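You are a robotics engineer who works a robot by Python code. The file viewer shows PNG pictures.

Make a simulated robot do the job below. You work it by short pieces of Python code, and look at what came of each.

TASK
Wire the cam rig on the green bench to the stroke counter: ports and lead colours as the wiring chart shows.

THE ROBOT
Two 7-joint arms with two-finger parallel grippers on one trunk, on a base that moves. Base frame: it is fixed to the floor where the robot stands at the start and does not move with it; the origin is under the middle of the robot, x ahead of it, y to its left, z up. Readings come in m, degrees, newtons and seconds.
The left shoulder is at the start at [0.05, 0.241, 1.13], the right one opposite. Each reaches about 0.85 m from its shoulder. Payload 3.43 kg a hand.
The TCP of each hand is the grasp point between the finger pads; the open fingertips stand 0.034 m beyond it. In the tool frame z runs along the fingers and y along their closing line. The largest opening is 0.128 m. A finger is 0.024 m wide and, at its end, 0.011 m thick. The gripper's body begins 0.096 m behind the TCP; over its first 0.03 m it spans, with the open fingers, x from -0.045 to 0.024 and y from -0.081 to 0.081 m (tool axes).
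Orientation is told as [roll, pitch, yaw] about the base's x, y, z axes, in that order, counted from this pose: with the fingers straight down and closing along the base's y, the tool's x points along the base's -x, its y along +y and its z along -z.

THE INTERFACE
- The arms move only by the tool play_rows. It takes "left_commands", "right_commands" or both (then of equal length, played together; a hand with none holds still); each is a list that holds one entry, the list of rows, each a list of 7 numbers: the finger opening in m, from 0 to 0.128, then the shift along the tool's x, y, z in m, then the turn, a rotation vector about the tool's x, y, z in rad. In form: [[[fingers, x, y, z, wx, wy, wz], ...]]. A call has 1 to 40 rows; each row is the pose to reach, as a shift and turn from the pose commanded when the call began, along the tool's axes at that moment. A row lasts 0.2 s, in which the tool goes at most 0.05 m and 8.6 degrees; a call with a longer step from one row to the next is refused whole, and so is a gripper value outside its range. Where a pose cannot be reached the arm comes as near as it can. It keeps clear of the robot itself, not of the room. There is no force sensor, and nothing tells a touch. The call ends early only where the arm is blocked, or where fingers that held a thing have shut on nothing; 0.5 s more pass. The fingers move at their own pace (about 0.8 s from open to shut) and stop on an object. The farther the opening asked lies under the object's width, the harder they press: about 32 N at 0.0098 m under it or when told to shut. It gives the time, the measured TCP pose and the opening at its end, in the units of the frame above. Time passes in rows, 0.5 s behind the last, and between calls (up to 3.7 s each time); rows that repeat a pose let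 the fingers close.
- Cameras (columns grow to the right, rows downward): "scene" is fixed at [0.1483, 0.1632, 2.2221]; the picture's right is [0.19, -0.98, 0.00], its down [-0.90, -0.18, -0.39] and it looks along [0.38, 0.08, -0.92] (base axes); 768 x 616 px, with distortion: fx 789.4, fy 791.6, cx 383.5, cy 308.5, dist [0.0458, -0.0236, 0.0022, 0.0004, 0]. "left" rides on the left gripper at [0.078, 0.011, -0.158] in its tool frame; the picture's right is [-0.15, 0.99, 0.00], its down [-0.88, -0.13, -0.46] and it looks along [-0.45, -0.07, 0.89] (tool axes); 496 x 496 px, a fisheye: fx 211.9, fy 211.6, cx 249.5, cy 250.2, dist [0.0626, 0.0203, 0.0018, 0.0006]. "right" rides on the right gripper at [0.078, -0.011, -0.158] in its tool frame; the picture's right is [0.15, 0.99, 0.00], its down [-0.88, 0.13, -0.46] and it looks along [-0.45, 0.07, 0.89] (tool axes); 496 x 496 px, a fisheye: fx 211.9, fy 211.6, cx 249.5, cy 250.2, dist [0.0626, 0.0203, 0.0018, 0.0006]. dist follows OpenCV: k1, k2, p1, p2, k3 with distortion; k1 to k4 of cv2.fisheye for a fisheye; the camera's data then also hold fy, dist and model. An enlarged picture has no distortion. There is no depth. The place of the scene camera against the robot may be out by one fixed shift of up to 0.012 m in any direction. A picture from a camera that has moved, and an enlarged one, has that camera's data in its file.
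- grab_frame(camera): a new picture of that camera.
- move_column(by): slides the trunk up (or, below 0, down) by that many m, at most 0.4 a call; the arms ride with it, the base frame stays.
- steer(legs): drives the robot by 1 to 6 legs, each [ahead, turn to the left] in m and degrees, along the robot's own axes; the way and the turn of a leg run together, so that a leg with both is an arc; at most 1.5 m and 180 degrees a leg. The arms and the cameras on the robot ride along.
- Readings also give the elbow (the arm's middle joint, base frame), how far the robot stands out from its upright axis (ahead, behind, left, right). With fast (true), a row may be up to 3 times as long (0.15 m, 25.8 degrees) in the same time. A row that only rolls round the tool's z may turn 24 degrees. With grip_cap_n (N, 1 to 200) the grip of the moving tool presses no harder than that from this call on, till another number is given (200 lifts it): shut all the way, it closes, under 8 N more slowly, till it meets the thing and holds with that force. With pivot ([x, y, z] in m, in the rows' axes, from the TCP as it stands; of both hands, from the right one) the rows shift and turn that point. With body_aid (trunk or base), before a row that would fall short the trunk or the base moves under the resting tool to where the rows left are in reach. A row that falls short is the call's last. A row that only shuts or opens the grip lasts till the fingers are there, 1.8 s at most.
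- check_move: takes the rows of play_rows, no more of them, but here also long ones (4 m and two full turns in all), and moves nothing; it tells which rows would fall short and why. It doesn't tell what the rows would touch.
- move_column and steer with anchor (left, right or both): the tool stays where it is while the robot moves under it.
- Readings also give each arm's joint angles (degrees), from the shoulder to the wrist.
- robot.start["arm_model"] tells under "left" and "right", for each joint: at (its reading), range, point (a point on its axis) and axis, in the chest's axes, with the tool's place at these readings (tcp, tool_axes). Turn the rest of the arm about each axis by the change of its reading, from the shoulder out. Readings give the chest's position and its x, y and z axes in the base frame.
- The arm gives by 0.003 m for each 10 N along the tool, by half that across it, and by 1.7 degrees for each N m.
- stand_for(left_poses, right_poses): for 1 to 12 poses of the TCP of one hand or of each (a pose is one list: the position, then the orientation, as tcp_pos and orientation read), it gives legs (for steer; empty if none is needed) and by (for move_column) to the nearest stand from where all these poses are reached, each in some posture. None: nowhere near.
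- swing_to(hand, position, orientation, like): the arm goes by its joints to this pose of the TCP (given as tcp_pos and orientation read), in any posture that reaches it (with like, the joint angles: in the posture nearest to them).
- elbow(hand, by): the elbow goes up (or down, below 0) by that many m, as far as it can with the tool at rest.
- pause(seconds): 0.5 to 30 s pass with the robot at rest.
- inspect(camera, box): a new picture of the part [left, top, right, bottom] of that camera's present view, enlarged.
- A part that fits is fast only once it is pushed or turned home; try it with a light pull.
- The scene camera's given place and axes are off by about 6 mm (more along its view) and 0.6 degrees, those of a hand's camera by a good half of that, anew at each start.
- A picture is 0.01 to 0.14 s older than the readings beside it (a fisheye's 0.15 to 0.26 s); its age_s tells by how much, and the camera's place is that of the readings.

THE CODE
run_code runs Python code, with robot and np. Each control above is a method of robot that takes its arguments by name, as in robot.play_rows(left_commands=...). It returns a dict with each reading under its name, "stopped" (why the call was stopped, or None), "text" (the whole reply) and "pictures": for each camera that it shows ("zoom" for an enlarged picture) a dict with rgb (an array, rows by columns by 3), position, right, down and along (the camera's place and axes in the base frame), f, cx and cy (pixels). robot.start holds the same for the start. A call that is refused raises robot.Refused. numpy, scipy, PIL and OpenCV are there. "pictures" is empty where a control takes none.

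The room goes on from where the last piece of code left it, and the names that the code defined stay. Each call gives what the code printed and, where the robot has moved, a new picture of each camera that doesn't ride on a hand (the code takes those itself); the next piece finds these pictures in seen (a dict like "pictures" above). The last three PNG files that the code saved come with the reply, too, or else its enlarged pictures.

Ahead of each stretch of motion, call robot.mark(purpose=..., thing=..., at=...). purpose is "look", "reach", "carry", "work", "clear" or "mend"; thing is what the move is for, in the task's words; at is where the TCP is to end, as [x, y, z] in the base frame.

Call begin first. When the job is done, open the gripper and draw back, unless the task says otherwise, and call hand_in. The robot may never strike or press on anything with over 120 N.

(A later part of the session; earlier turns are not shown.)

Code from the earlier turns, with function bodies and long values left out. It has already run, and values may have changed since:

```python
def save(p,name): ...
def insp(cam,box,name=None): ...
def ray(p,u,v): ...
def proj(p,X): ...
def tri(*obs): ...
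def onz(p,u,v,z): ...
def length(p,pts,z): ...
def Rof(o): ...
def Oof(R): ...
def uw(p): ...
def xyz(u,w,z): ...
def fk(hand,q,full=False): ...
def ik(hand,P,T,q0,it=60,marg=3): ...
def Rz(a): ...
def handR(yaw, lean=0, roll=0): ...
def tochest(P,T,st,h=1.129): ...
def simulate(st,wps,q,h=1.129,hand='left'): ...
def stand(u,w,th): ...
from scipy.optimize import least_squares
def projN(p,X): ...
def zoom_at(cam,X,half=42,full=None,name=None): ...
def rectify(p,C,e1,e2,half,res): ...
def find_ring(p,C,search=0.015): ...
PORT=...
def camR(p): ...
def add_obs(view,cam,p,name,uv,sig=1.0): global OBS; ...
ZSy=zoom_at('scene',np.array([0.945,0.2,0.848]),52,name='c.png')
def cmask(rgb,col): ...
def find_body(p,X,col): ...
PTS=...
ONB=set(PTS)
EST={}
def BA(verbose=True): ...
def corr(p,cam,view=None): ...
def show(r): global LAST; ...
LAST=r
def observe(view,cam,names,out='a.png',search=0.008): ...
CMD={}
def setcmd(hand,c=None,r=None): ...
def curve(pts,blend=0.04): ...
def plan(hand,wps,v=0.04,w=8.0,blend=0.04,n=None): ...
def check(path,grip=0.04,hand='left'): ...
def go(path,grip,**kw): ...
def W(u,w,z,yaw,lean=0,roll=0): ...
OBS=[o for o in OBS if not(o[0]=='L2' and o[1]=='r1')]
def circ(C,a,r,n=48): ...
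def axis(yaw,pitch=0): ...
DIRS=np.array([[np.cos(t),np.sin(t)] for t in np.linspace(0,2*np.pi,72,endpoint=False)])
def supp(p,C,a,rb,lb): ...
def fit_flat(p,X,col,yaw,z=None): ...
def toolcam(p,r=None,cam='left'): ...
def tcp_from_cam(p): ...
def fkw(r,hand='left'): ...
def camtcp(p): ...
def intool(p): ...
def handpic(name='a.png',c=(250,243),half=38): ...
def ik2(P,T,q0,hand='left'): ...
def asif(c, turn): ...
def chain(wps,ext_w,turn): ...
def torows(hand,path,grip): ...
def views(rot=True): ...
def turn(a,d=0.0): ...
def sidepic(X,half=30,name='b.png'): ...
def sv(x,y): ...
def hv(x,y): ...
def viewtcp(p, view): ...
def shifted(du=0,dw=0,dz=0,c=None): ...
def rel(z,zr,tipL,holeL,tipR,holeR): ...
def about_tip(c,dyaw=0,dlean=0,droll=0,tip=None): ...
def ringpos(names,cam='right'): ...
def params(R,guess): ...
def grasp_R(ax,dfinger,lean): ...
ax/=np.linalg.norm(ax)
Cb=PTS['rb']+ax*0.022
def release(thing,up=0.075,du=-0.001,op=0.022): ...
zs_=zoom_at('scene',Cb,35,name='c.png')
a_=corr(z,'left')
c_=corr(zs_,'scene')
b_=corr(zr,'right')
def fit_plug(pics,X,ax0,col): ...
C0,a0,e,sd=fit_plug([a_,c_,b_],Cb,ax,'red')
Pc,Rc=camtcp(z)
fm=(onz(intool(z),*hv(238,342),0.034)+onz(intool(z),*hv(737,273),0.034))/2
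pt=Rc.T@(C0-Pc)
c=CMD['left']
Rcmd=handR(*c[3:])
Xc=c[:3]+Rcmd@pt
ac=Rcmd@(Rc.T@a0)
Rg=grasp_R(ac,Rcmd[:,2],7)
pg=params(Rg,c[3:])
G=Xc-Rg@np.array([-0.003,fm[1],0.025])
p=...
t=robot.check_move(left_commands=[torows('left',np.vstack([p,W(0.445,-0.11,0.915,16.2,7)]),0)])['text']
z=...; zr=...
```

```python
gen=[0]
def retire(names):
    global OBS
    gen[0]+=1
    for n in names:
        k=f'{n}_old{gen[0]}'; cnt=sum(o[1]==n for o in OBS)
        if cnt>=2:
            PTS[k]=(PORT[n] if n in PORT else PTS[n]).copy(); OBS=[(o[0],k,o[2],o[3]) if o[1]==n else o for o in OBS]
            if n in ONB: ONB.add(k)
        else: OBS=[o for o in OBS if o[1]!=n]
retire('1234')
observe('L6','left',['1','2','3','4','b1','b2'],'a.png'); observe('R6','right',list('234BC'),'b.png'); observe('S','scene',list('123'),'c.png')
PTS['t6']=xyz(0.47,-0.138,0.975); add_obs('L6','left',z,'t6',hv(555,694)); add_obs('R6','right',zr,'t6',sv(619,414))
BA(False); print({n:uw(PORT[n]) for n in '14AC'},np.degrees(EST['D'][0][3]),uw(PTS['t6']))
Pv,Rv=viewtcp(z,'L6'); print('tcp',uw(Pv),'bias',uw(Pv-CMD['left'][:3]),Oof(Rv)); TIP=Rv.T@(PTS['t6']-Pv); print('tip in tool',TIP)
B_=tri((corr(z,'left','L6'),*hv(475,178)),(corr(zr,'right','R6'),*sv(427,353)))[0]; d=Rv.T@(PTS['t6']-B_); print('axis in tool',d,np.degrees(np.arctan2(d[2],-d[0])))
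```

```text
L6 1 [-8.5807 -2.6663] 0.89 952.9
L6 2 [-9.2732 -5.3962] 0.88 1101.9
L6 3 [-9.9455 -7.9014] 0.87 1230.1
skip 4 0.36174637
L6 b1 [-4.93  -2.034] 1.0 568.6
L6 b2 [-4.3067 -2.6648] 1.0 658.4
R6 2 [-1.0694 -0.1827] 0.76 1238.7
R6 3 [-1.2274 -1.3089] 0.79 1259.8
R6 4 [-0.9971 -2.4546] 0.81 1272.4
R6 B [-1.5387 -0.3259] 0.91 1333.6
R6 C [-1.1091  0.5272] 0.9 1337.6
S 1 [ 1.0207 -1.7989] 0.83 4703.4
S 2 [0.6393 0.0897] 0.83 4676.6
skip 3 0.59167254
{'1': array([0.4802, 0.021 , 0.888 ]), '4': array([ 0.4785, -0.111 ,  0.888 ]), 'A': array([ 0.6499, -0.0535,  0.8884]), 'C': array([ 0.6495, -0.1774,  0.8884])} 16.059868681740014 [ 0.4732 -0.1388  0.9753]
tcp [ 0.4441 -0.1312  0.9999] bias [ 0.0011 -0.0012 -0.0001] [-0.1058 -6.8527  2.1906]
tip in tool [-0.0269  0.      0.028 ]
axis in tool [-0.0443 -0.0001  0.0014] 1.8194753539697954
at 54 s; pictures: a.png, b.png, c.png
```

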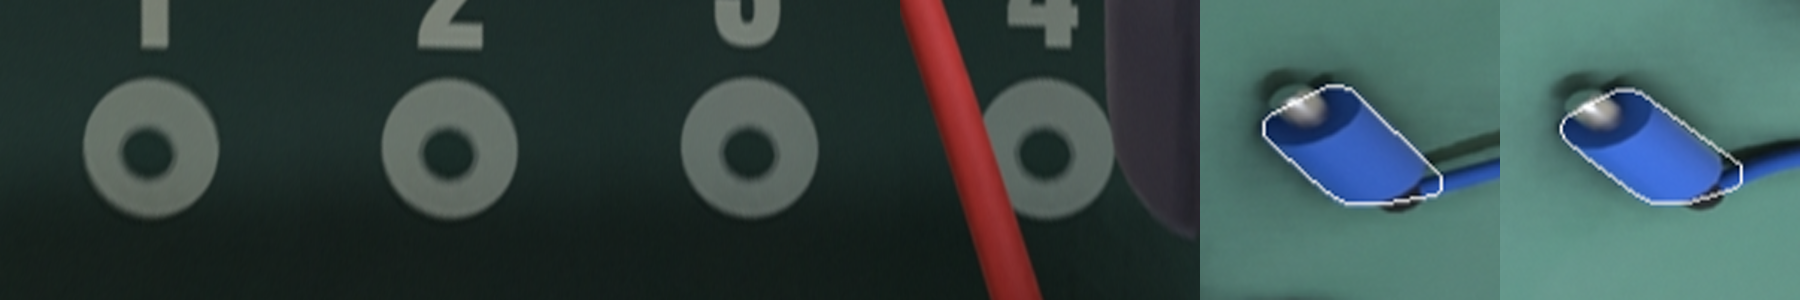

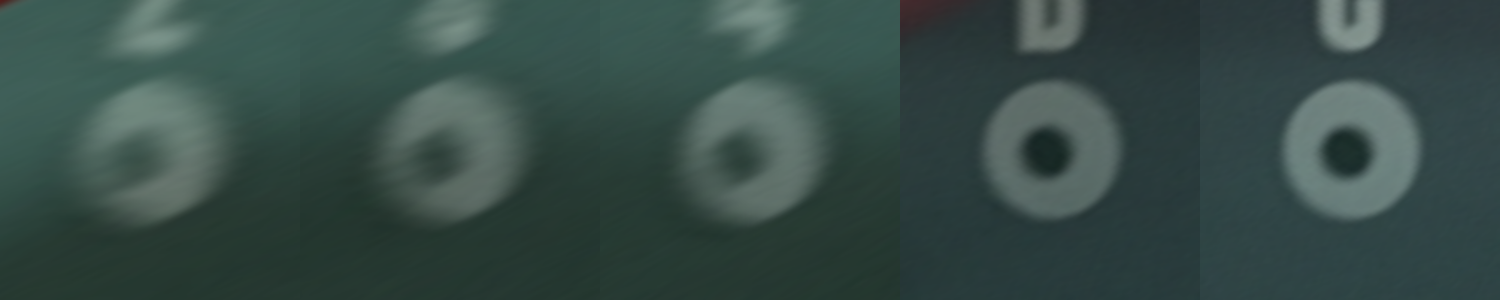

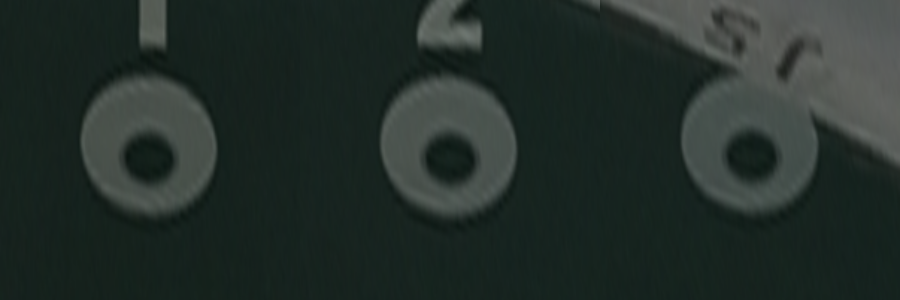

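```python
def tip_pose(X,yaw,lean,roll=0,bias=0): return np.r_[X-handR(yaw,lean,roll)@TIP-bias,yaw,lean,roll]
bias=Pv-CMD['left'][:3]; yc=16.0
p=plan('left',[tip_pose(PORT['4']+xyz(-0.005,-0.013,0.04),9,4,0,bias),tip_pose(PORT['4']+xyz(-0.004,0,0),yc-0.2,3,0,bias)],v=0.015,w=5,blend=0.03)
r=go(p,0); z=handpic(); zr=sidepic(PORT['4'],22); Lf,Rf=views()
```

```text
stopped None
clock 56.3
left_tcp_pos [0.4571, 0.0237, 0.9144]
left_orientation [0.3, -3.0, 16.0]
left_opening 0.0116
left_joint angles [96.4, 36.5, -107.8, 133.3, -99.0, 76.7, -87.2]
left_elbow [0.3592, 0.2973, 1.2242]
robot x, y, heading [0.2089, -0.1948, 20.4]
chest position [0.2105, -0.1948, 1.2001]
uw [ 0.4444 -0.1094  0.9144]
err mm [-0.6028 -0.3175 -0.2736] deg [0.2881 0.0821 0.2157]
at 56 s; pictures: scene, a.png, b.png, c.png
```

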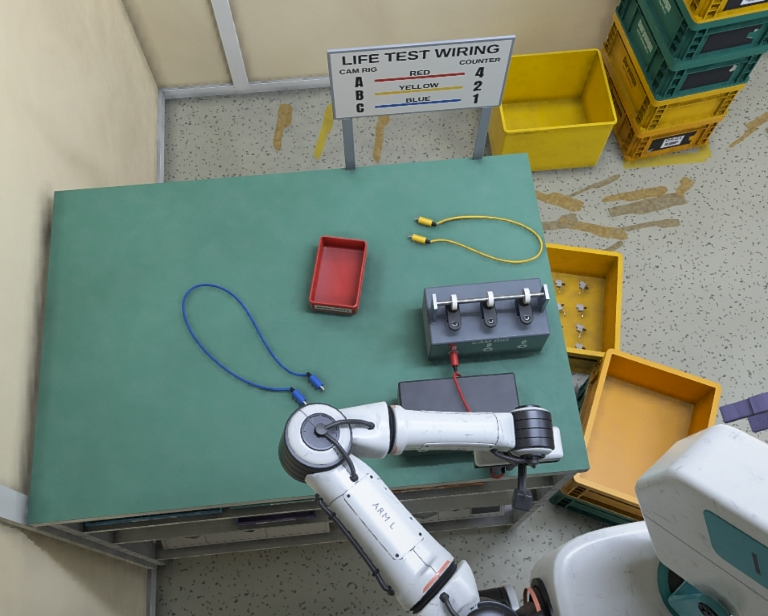

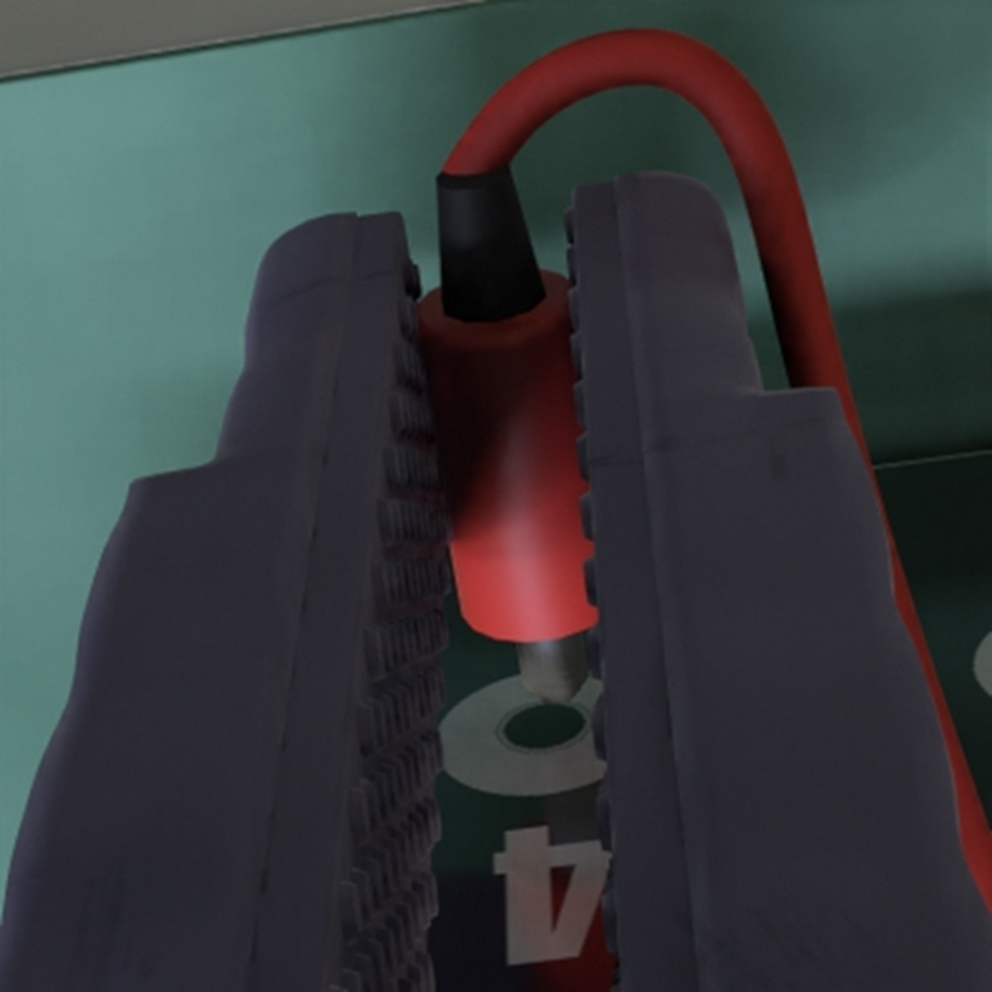

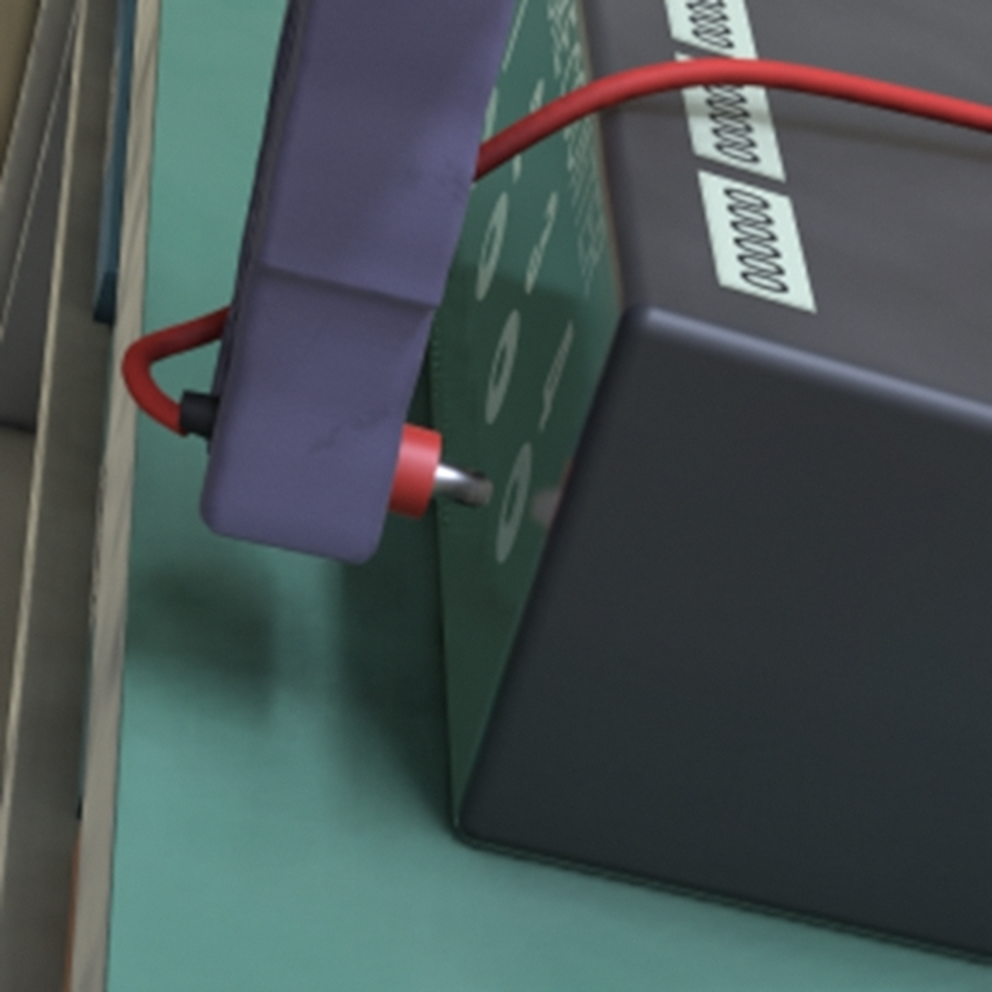

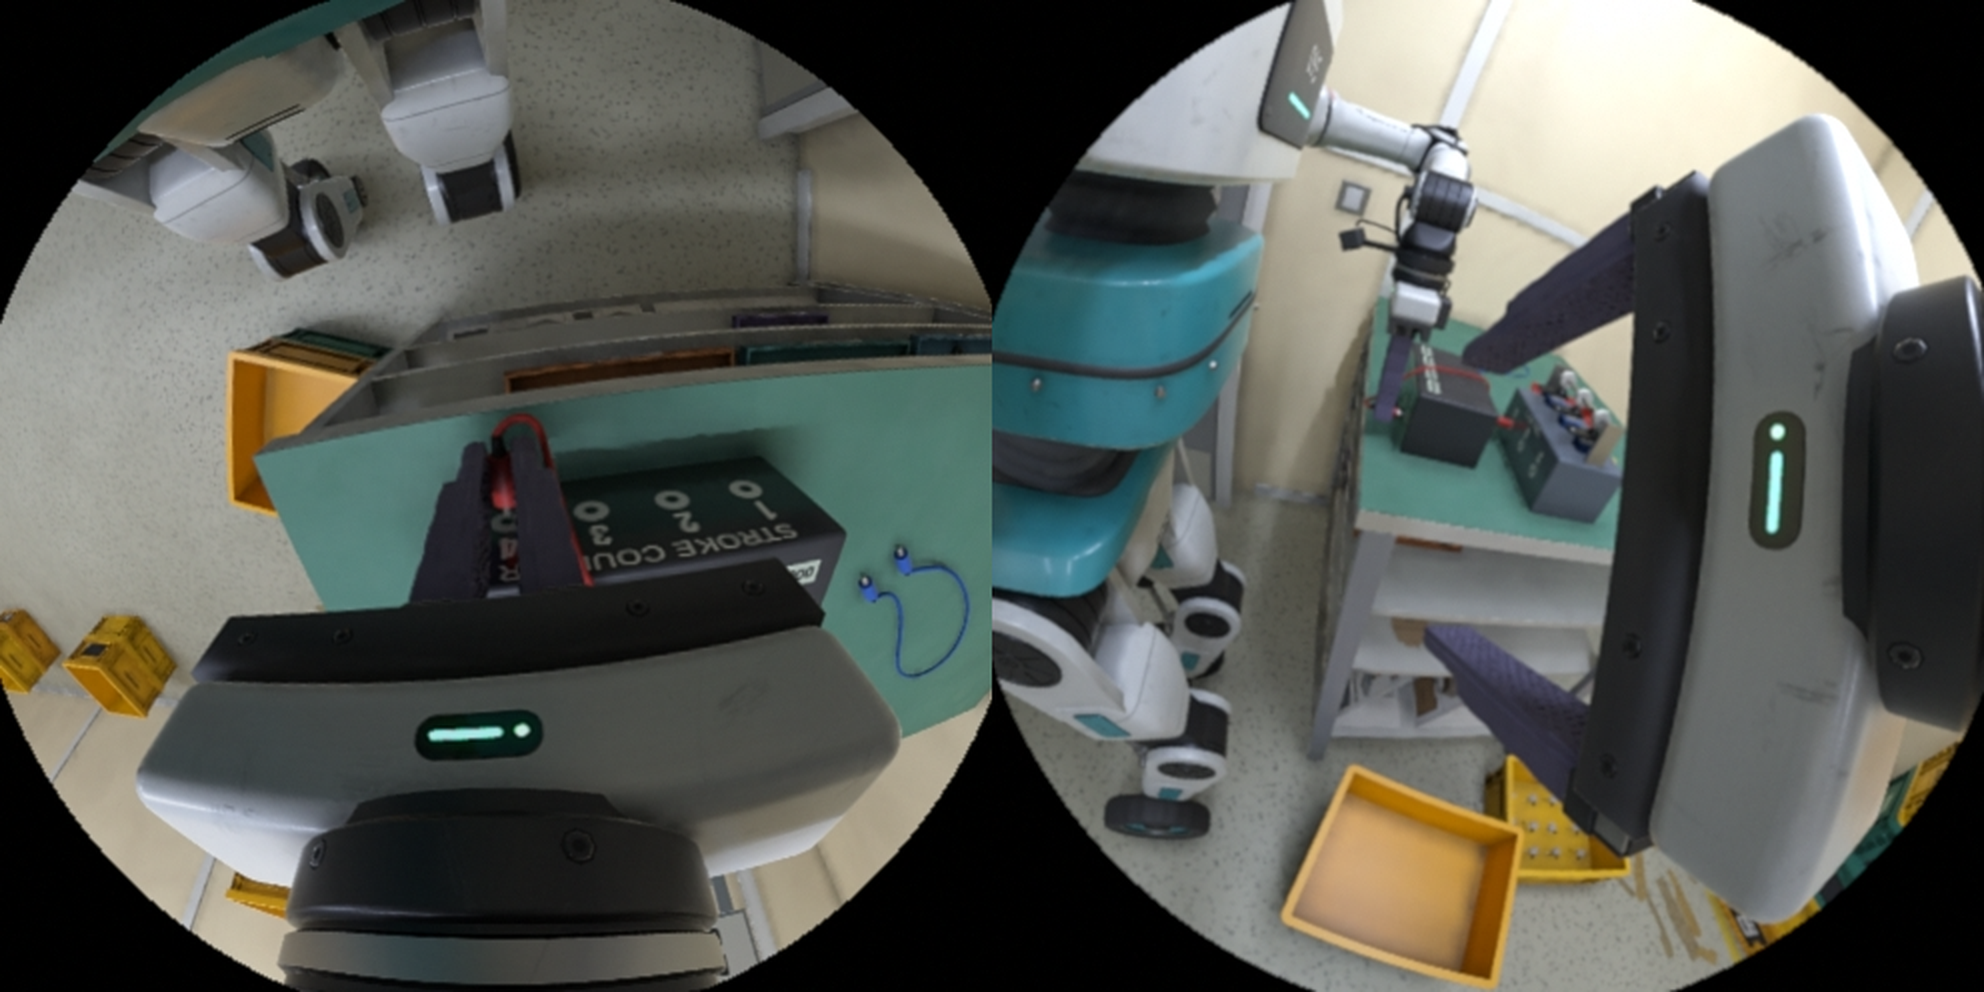

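```python
d=rel(z,zr,(555,694),(545,726),(489,491),(513,503))
def insert(d,yaw,thing,over=0.0065,dlean=0):
    a=axis(yaw); gap=d@a; lat=d-a*gap
    c0=CMD['left'].copy(); c0[:3]+=lat; c0=about_tip(c0,0,dlean)
    tot=gap+0.010+over; s0=max(0,gap-0.0025); n=int(np.ceil((tot-s0)/0.0027))
    path=[np.r_[c0[:3]+a*s,c0[3:]] for s in np.linspace(s0,tot,n+1)]
    if abs(dlean)>2 or np.linalg.norm(lat)>0.002 or s0>0.003: path=[(CMD['left']+path[0])/2]+path
    robot.mark(purpose='work',thing=thing,at=[float(x) for x in path[-1][:3]-a*over])
    return go(path,0)
r=insert(d,yc,'red lead into counter port 4'); z=handpic(); zr=sidepic(PORT['4'],22); ringpos('12','left'); ringpos('C2','right')
```

```text
hole [ 0.4776 -0.1115  0.8867] hole-tip mm [ 3.2579 -1.3087 -0.5243] resid 1.0183342510050541 1.4697843595642486
stopped None
clock 58.4
left_tcp_pos [0.4694, 0.0263, 0.9147]
left_orientation [0.3, -2.0, 15.7]
left_opening 0.0116
left_joint angles [96.2, 36.1, -107.3, 129.6, -96.9, 76.6, -90.9]
left_elbow [0.3584, 0.2958, 1.224]
robot x, y, heading [0.2088, -0.1948, 20.4]
chest position [0.2088, -0.1961, 1.2005]
uw [ 0.457  -0.1105  0.9147]
err mm [-7.6607 -1.9543  0.5507] deg [ 0.017   1.0438 -0.0869]
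left 1 apparent shift u,w mm [-1.4 -0.8] 0.88
left 2 apparent shift u,w mm [-1.4 -0.8] 0.89
right C apparent shift u,w mm [-0.6  0.6] 0.9
right 2 apparent shift u,w mm [ -0.4 -10.5] 0.35
at 58 s; pictures: scene, a.png, b.png
```

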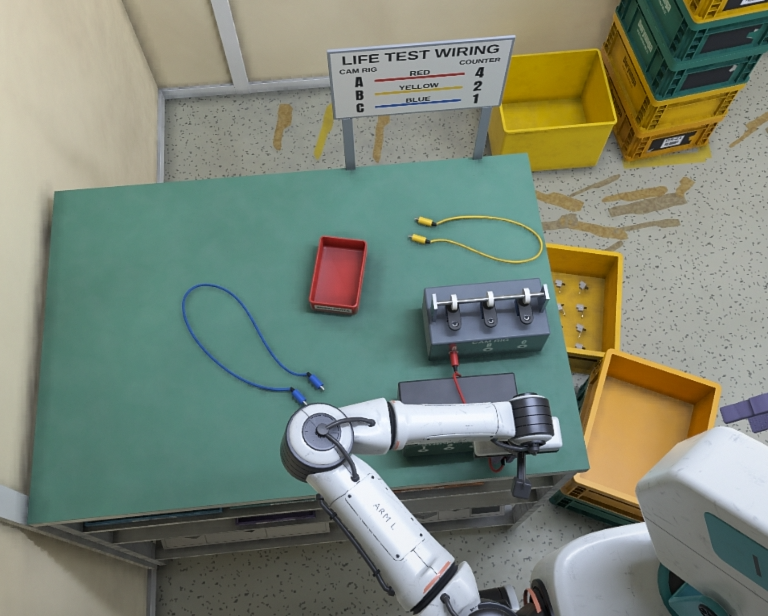

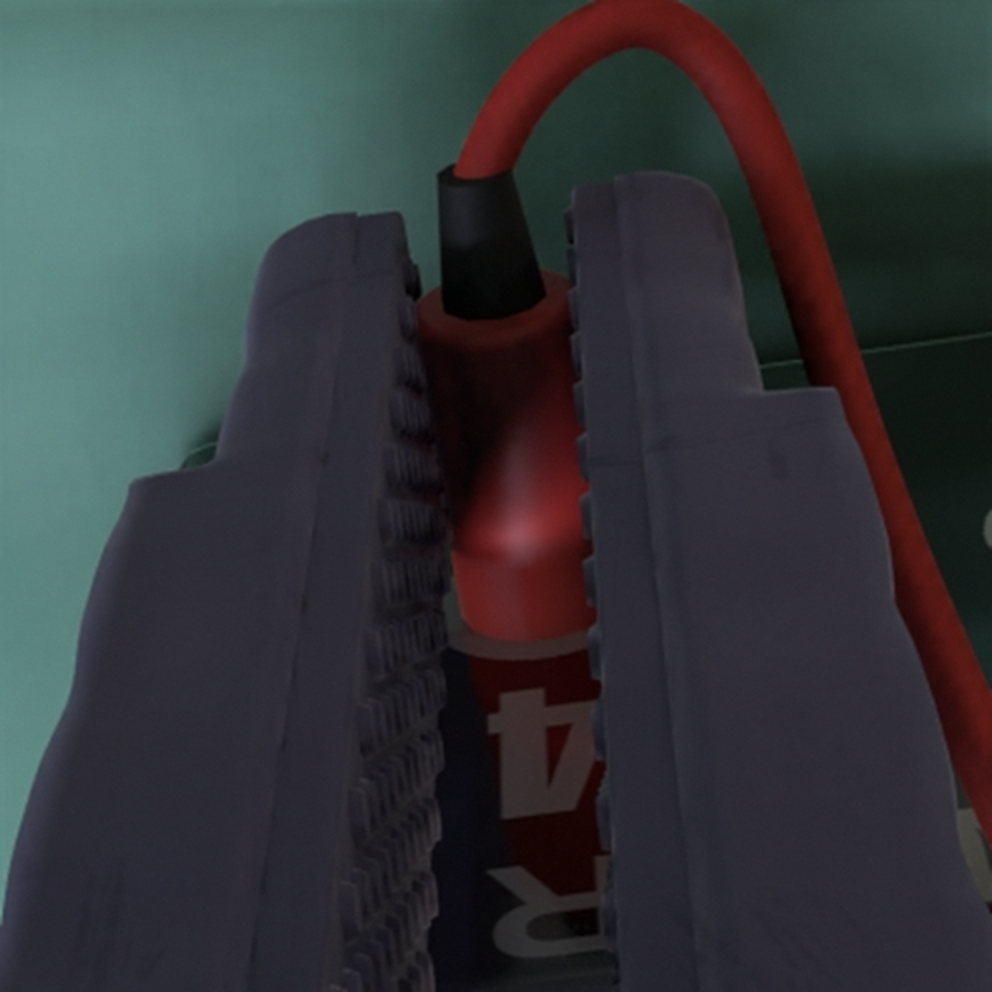

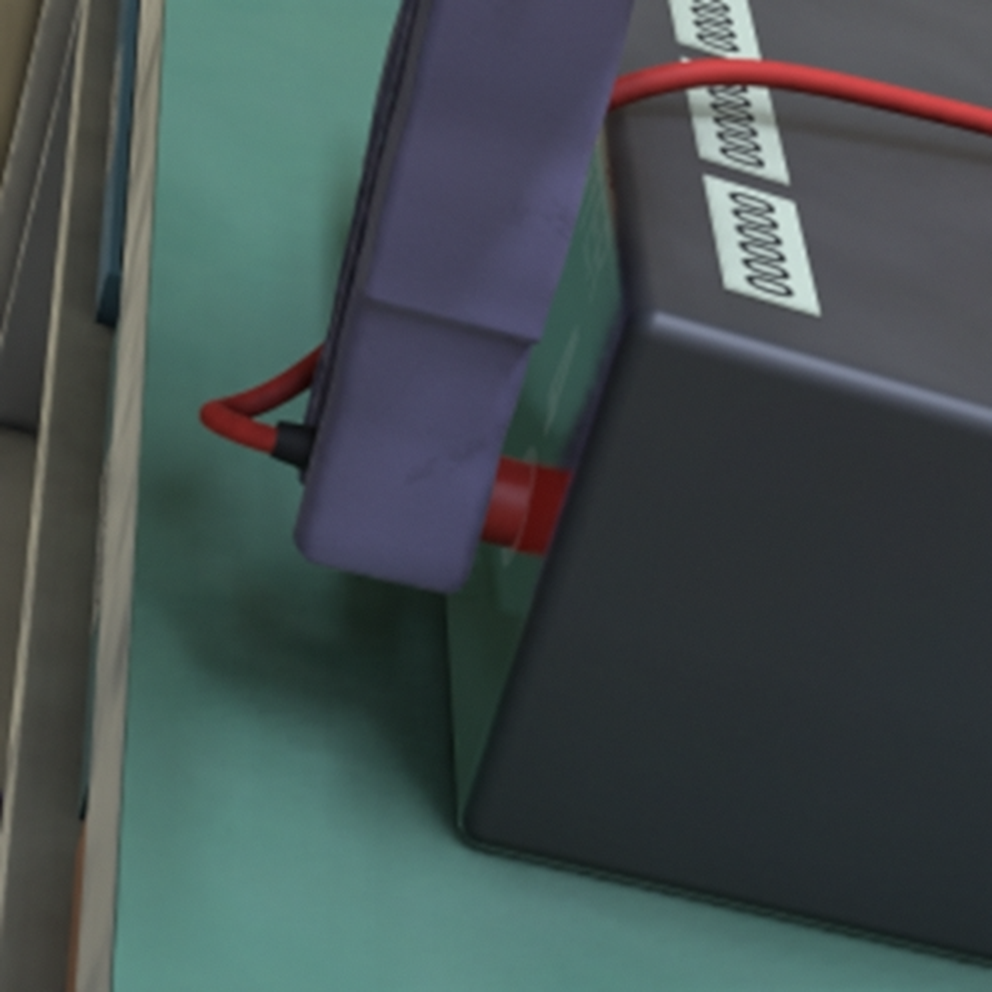

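```python
def tug(yaw,back=0.0098):
    a=axis(yaw); c=CMD['left']
    return go([np.r_[c[:3]+a*s,c[3:]] for s in (0.0018,-0.002,-0.0065,-back)],0)
r=tug(yc); z=handpic(); zr=sidepic(PORT['4'],22); zA=zoom_at('scene',PORT['A'],35,name='c.png')
```

```text
stopped None
clock 59.4
left_tcp_pos [0.4689, 0.0261, 0.9143]
left_orientation [0.2, -3.4, 15.9]
left_opening 0.0116
left_joint angles [96.2, 36.2, -107.3, 131.0, -98.6, 76.7, -89.1]
left_elbow [0.3579, 0.2944, 1.222]
robot x, y, heading [0.2091, -0.1947, 20.4]
chest position [0.2108, -0.195, 1.2007]
uw [ 0.4564 -0.1105  0.9143]
err mm [1.2597 0.5469 0.1507] deg [ 0.3013 -0.3303  0.1112]
at 59 s; pictures: scene, a.png, b.png, c.png
```

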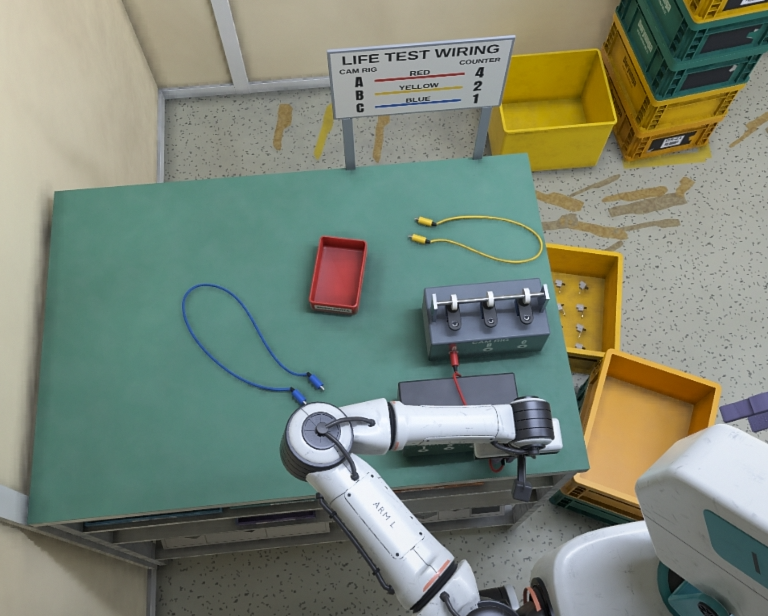

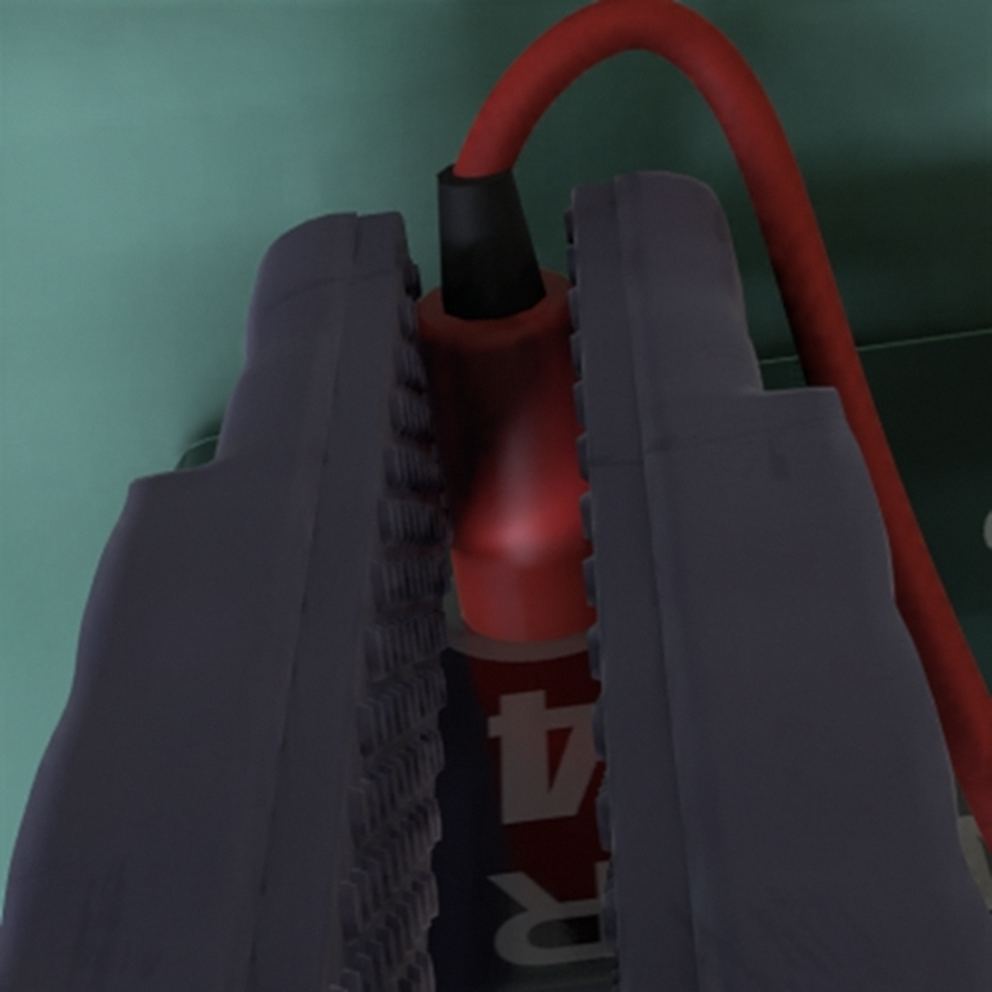

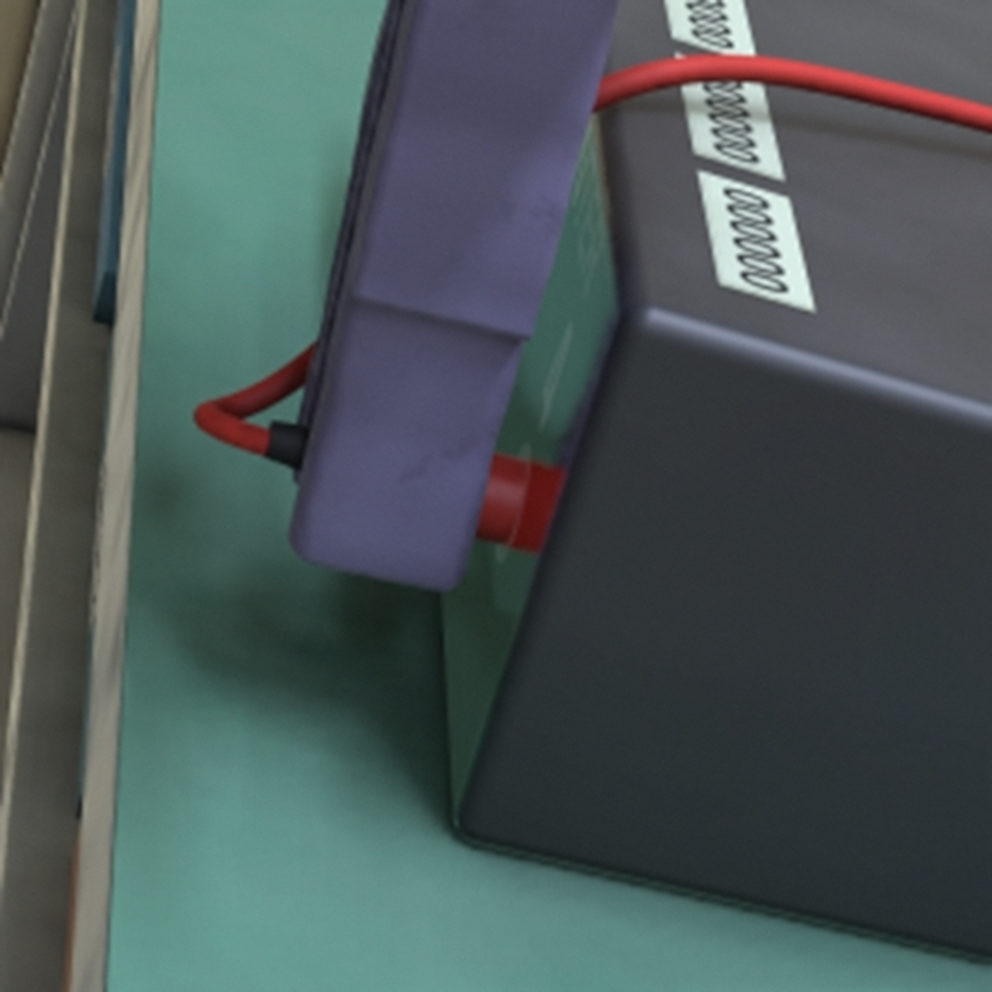

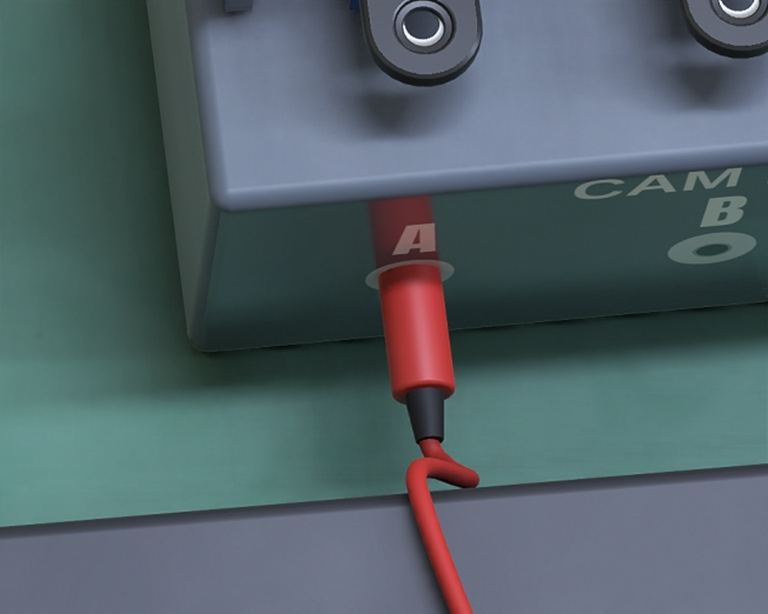

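```python
r=release('red lead',up=0.085,du=-0.002,op=0.019)
robot.mark(purpose='reach',thing='yellow lead',at=[float(x) for x in PTS['y2']+[0,0,0.0295]])
p=plan('left',[shifted(0.01,0.002,0.07),W(0.69,-0.065,1.10,55,3,2)],blend=0.05)
t=robot.check_move(left_commands=[torows('left',p,0.03)])['text']; print(len(p),t)
def resync(r):
    for h in ('left','right'):
        CMD[h]=np.r_[r[h+'_tcp_pos'],params(Rof(r[h+'_orientation']),CMD[h][3:])]
if 'every row' in t:
    r=go(p,np.interp(np.arange(len(p)),[1,5],[0.019,0.034]))
    old=CMD['left'].copy()
    r=robot.steer(legs=[[0,-36]],anchor='left'); show(r); resync(r); print(CMD['left']-old)
    Lf,Rf=views()
```

```text
stopped None
clock 61.5
left_tcp_pos [0.4657, 0.0235, 0.999]
left_orientation [0.2, -3.0, 15.9]
left_opening 0.0185
left_joint angles [105.9, 37.8, -98.1, 132.0, -82.4, 83.1, -91.4]
left_elbow [0.3457, 0.2959, 1.2665]
robot x, y, heading [0.2089, -0.1948, 20.4]
chest position [0.2107, -0.1957, 1.2001]
uw [ 0.4526 -0.1121  0.999 ]
err mm [-0.0257 -1.475  -0.1493] deg [0.1921 0.0545 0.1105]
9 every row is in reach
stopped None
clock 63.8
left_tcp_pos [0.6797, 0.1386, 1.0998]
left_orientation [-1.6, -2.7, 55.4]
left_opening 0.0338
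left_joint angles [109.6, 24.2, -97.7, 70.8, -75.7, 94.3, -99.0]
left_elbow [0.3919, 0.243, 1.2944]
robot x, y, heading [0.2088, -0.1948, 20.4]
chest position [0.2095, -0.1951, 1.2007]
uw [ 0.6907 -0.0638  1.0998]
err mm [ 0.3625  1.3938 -0.2   ] deg [-0.0157  0.5005  0.3152]
stopped None
clock 69.8
left_tcp_pos [0.68, 0.1384, 1.0989]
left_orientation [-1.8, -3.1, 55.0]
left_opening 0.0338
left_joint angles [120.3, 84.4, -97.0, 109.6, -82.4, 109.4, -83.4]
left_elbow [0.4463, 0.3073, 1.227]
robot x, y, heading [0.214, -0.1971, -15.9]
chest position [0.2096, -0.195, 1.2007]
uw [ 0.691  -0.064   1.0989]
[ 0.0007  0.0012 -0.0011 -0.0974  0.1015 -0.2026]
at 70 s; pictures: scene, c.png
```

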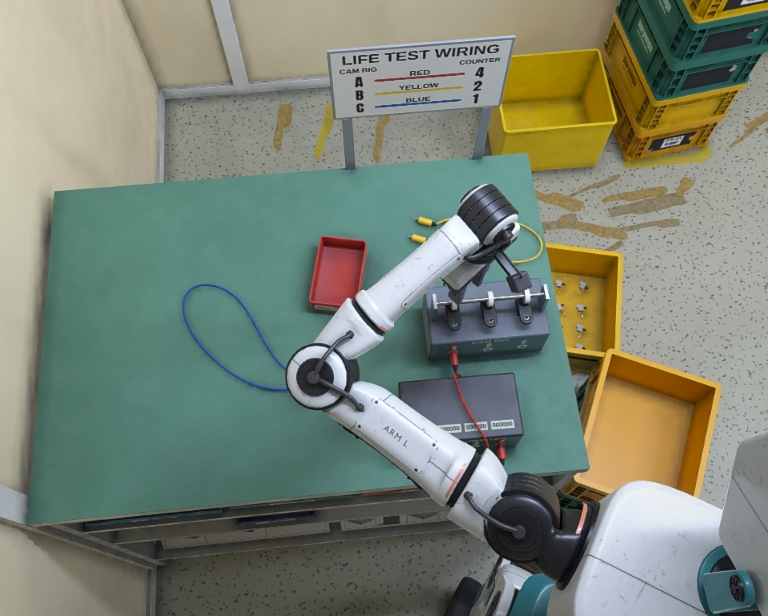

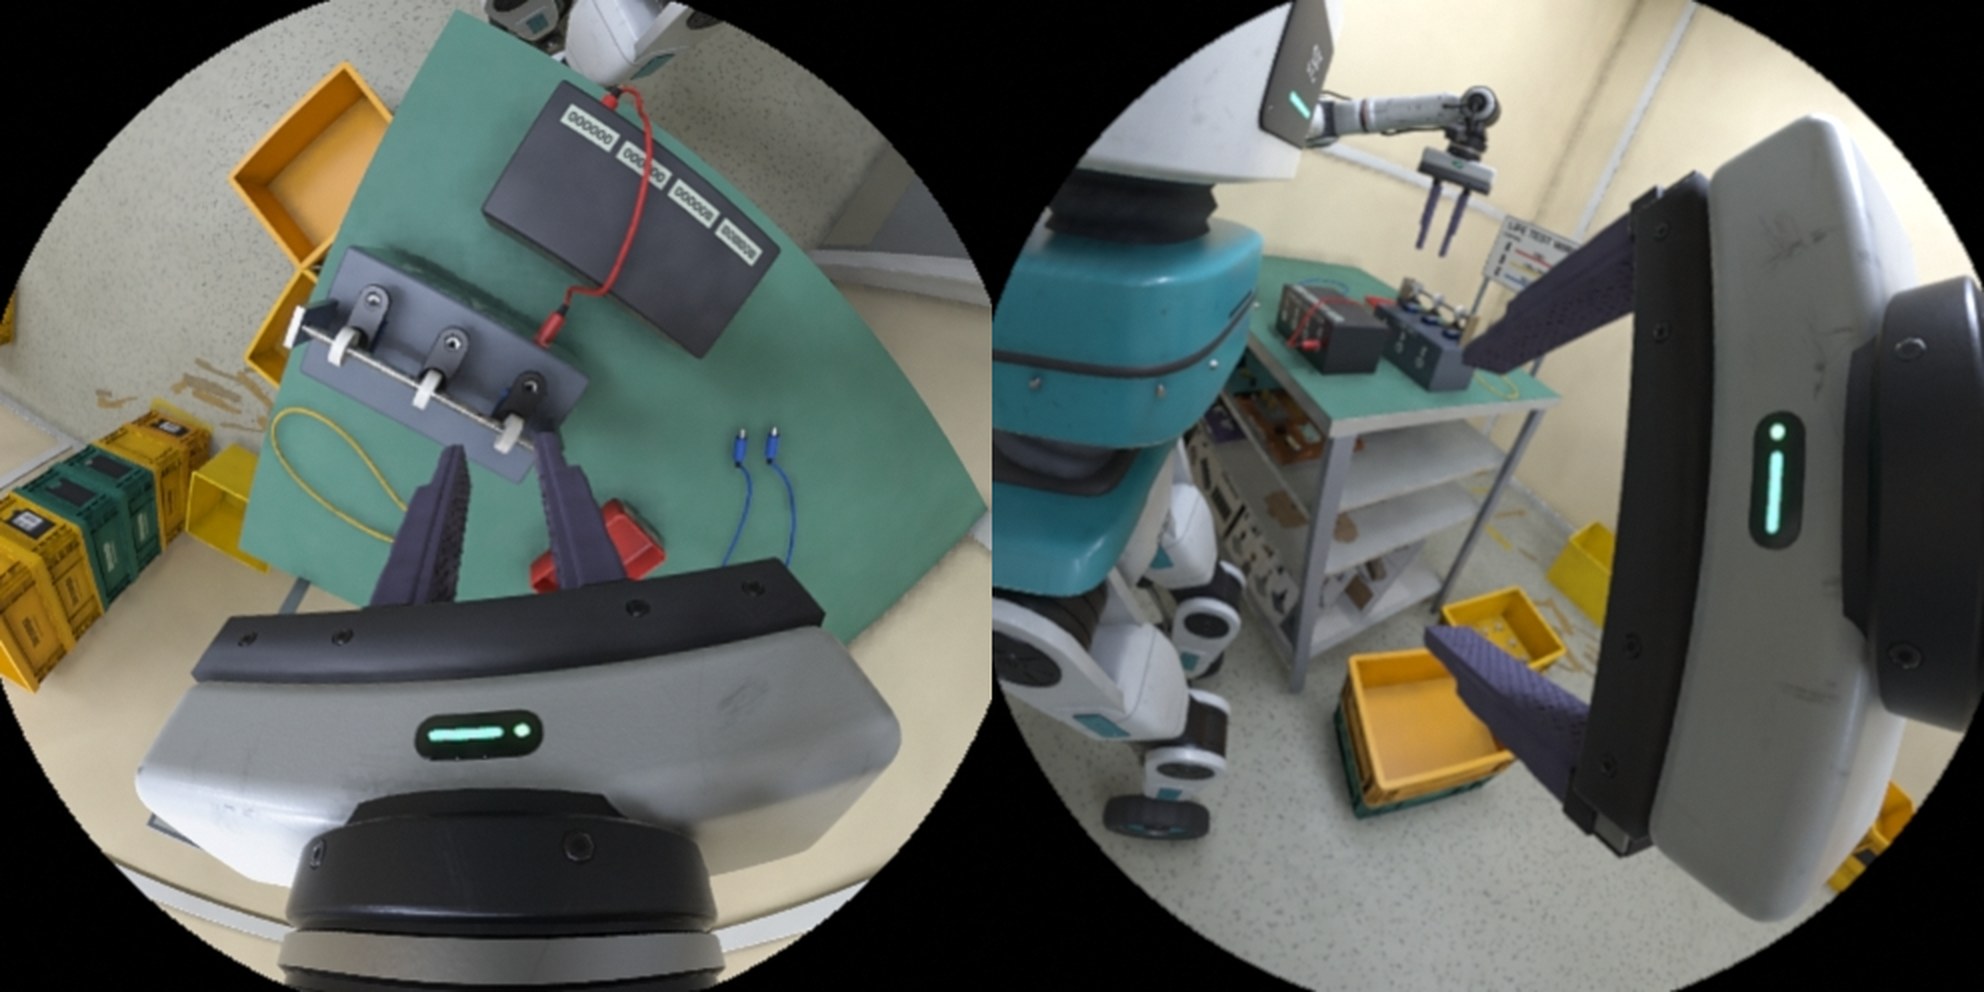

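```python
zy=zoom_at('scene',PTS['y2'],52); print(fit_flat(corr(ZSy,'scene'),PTS['y2'],'yellow',83),PTS['y2'],EST['zp'])
Rg=handR(82.2,3,1); G=np.r_[PTS['y2'][:2],EST['zp']]-Rg@np.array([-0.0025,0,0.0295])
p=plan('left',[W(0.875,-0.03,1.075,80,3,2),np.r_[G+[0,0,0.06],82.2,3,1],np.r_[G+[0,0,0.013],82.2,3,1]],v=0.035,blend=0.07)
t=robot.check_move(left_commands=[torows('left',np.vstack([p,np.r_[G,82.2,3,1]]),0.03)])['text']; print(len(p),t)
def plug_in_tool(z,X,col,yaw,zplug=None):
    q=corr(z,'left'); x,sd=fit_flat(q,X,col,yaw,zplug); Pc,Rc=camtcp(z); C=np.r_[x[:2],EST['zp'] if zplug is None else zplug]
    print('fit',x,sd,'in tool',Rc.T@(C-Pc),'bias',Pc-CMD['left'][:3]); return Rc.T@(C-Pc),Rc.T@axis(x[2])
if 'every row' in t:
    r=go(p,0.03); z=handpic(); zr=sidepic(PTS['y2'],22); pt,at=plug_in_tool(z,PTS['y2'],'yellow',82)
```

```text
(array([ 0.8678,  0.2393, 82.4932, -0.0061,  0.0257]), np.float64(0.4572389592044868)) [0.8677 0.2394 0.8561] 0.8560760151923156
11 every row is in reach
stopped None
clock 72.4
left_tcp_pos [0.8659, 0.2355, 0.8969]
left_orientation [-1.0, -2.9, 82.1]
left_opening 0.0296
left_joint angles [87.8, 57.9, -103.2, 45.7, -83.0, 77.2, -94.7]
left_elbow [0.5647, 0.2167, 1.1874]
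robot x, y, heading [0.2141, -0.1971, -15.9]
chest position [0.2096, -0.195, 1.2006]
uw [ 0.897  -0.0248  0.8969]
err mm [-0.7567  0.0554 -1.5003] deg [-0.0984  0.0149 -0.1523]
fit [ 0.8676  0.2373 82.3818  0.0063  0.0255] 0.5374148832062671 in tool [ 0.0003 -0.0009  0.0412] bias [-0.0009  0.0003 -0.0012]
at 72 s; pictures: scene, a.png, b.png
```

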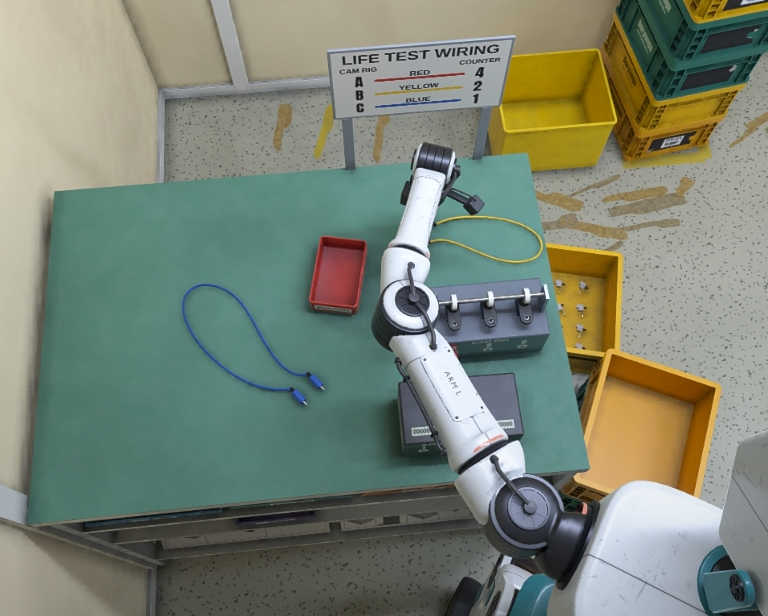

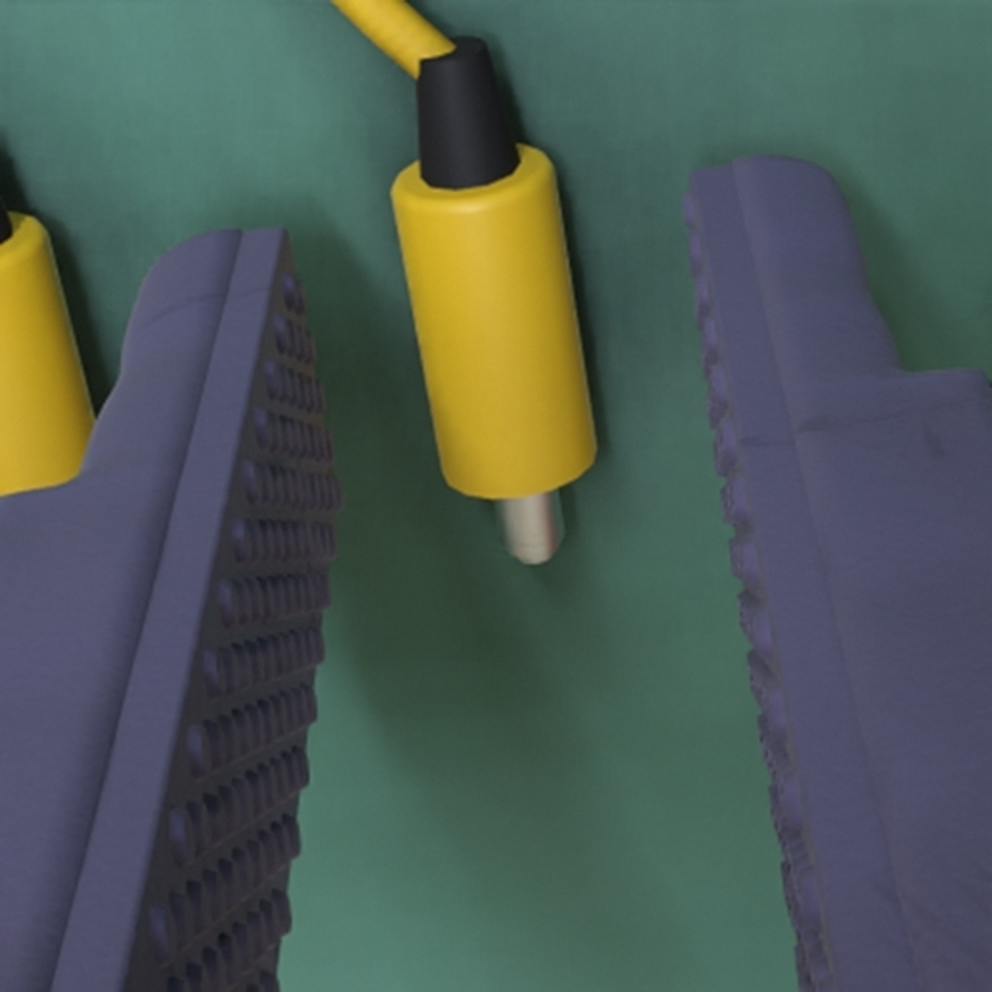

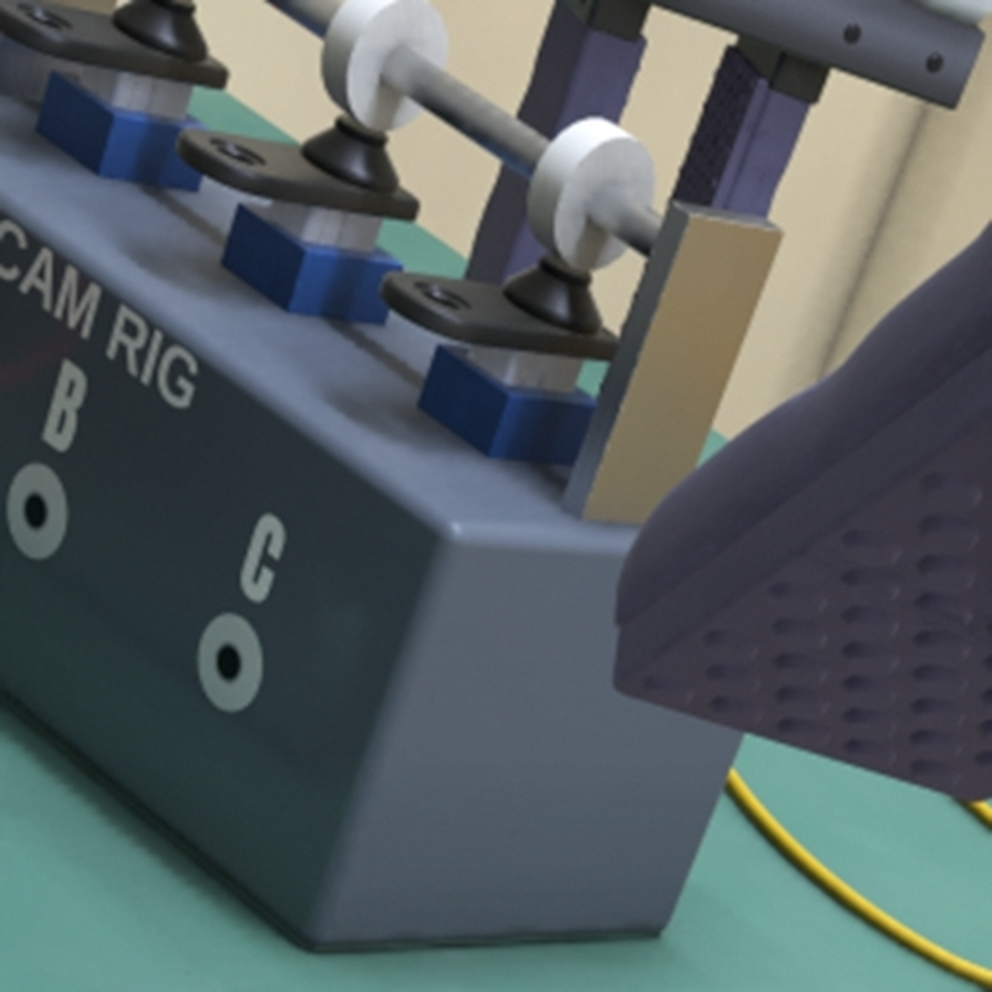

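```python
def finish_grasp(pt,at,zt=0.0292,xt=-0.003,op=0.024):
    c=CMD['left']; Rcmd=handR(*c[3:]); Xc=c[:3]+Rcmd@pt; ac=Rcmd@at
    yaw=c[3]+(np.degrees(np.arctan2(ac[1],ac[0]))-c[3]+180)%360-180
    g=np.r_[Xc-handR(yaw,*c[4:])@np.array([xt,0,zt]),yaw,c[4:]]
    return go([c+(g-c)*0.6,g,g],[(op+LAST['left_opening'])/2,op,0])
r=finish_grasp(pt,at); z=handpic()
for top in (W(0.865,-0.08,1.49,55,52,50),W(0.865,-0.08,1.49,30,62,20)):
    wps=[W(0.897,-0.027,0.96,82,4,3),W(0.905,-0.045,1.28,(82+top[3])/2,top[4]*0.6,top[5]*0.7),top]
    p=chain(wps,[W(0.54,0.27,1.36,80,35,25),W(0.58,0.10,1.15,50,12,5),W(0.62,-0.115,1.0,17,3),W(0.62,-0.115,0.917,17,3)],36.3)
```

```text
stopped None
clock 73.5
left_tcp_pos [0.8657, 0.2319, 0.8845]
left_orientation [-1.1, -3.0, 82.6]
left_opening 0.0114
left_joint angles [86.3, 57.2, -103.1, 45.2, -82.7, 75.9, -94.0]
left_elbow [0.5657, 0.2123, 1.1864]
robot x, y, heading [0.2141, -0.1971, -15.9]
chest position [0.2096, -0.195, 1.2006]
uw [ 0.8958 -0.0282  0.8845]
err mm [-1.7178 -0.7527 -1.7663] deg [-0.0122 -0.0977 -0.037 ]
21 every row is in reach
21 every row is in reach
at 74 s; pictures: scene, a.png
```

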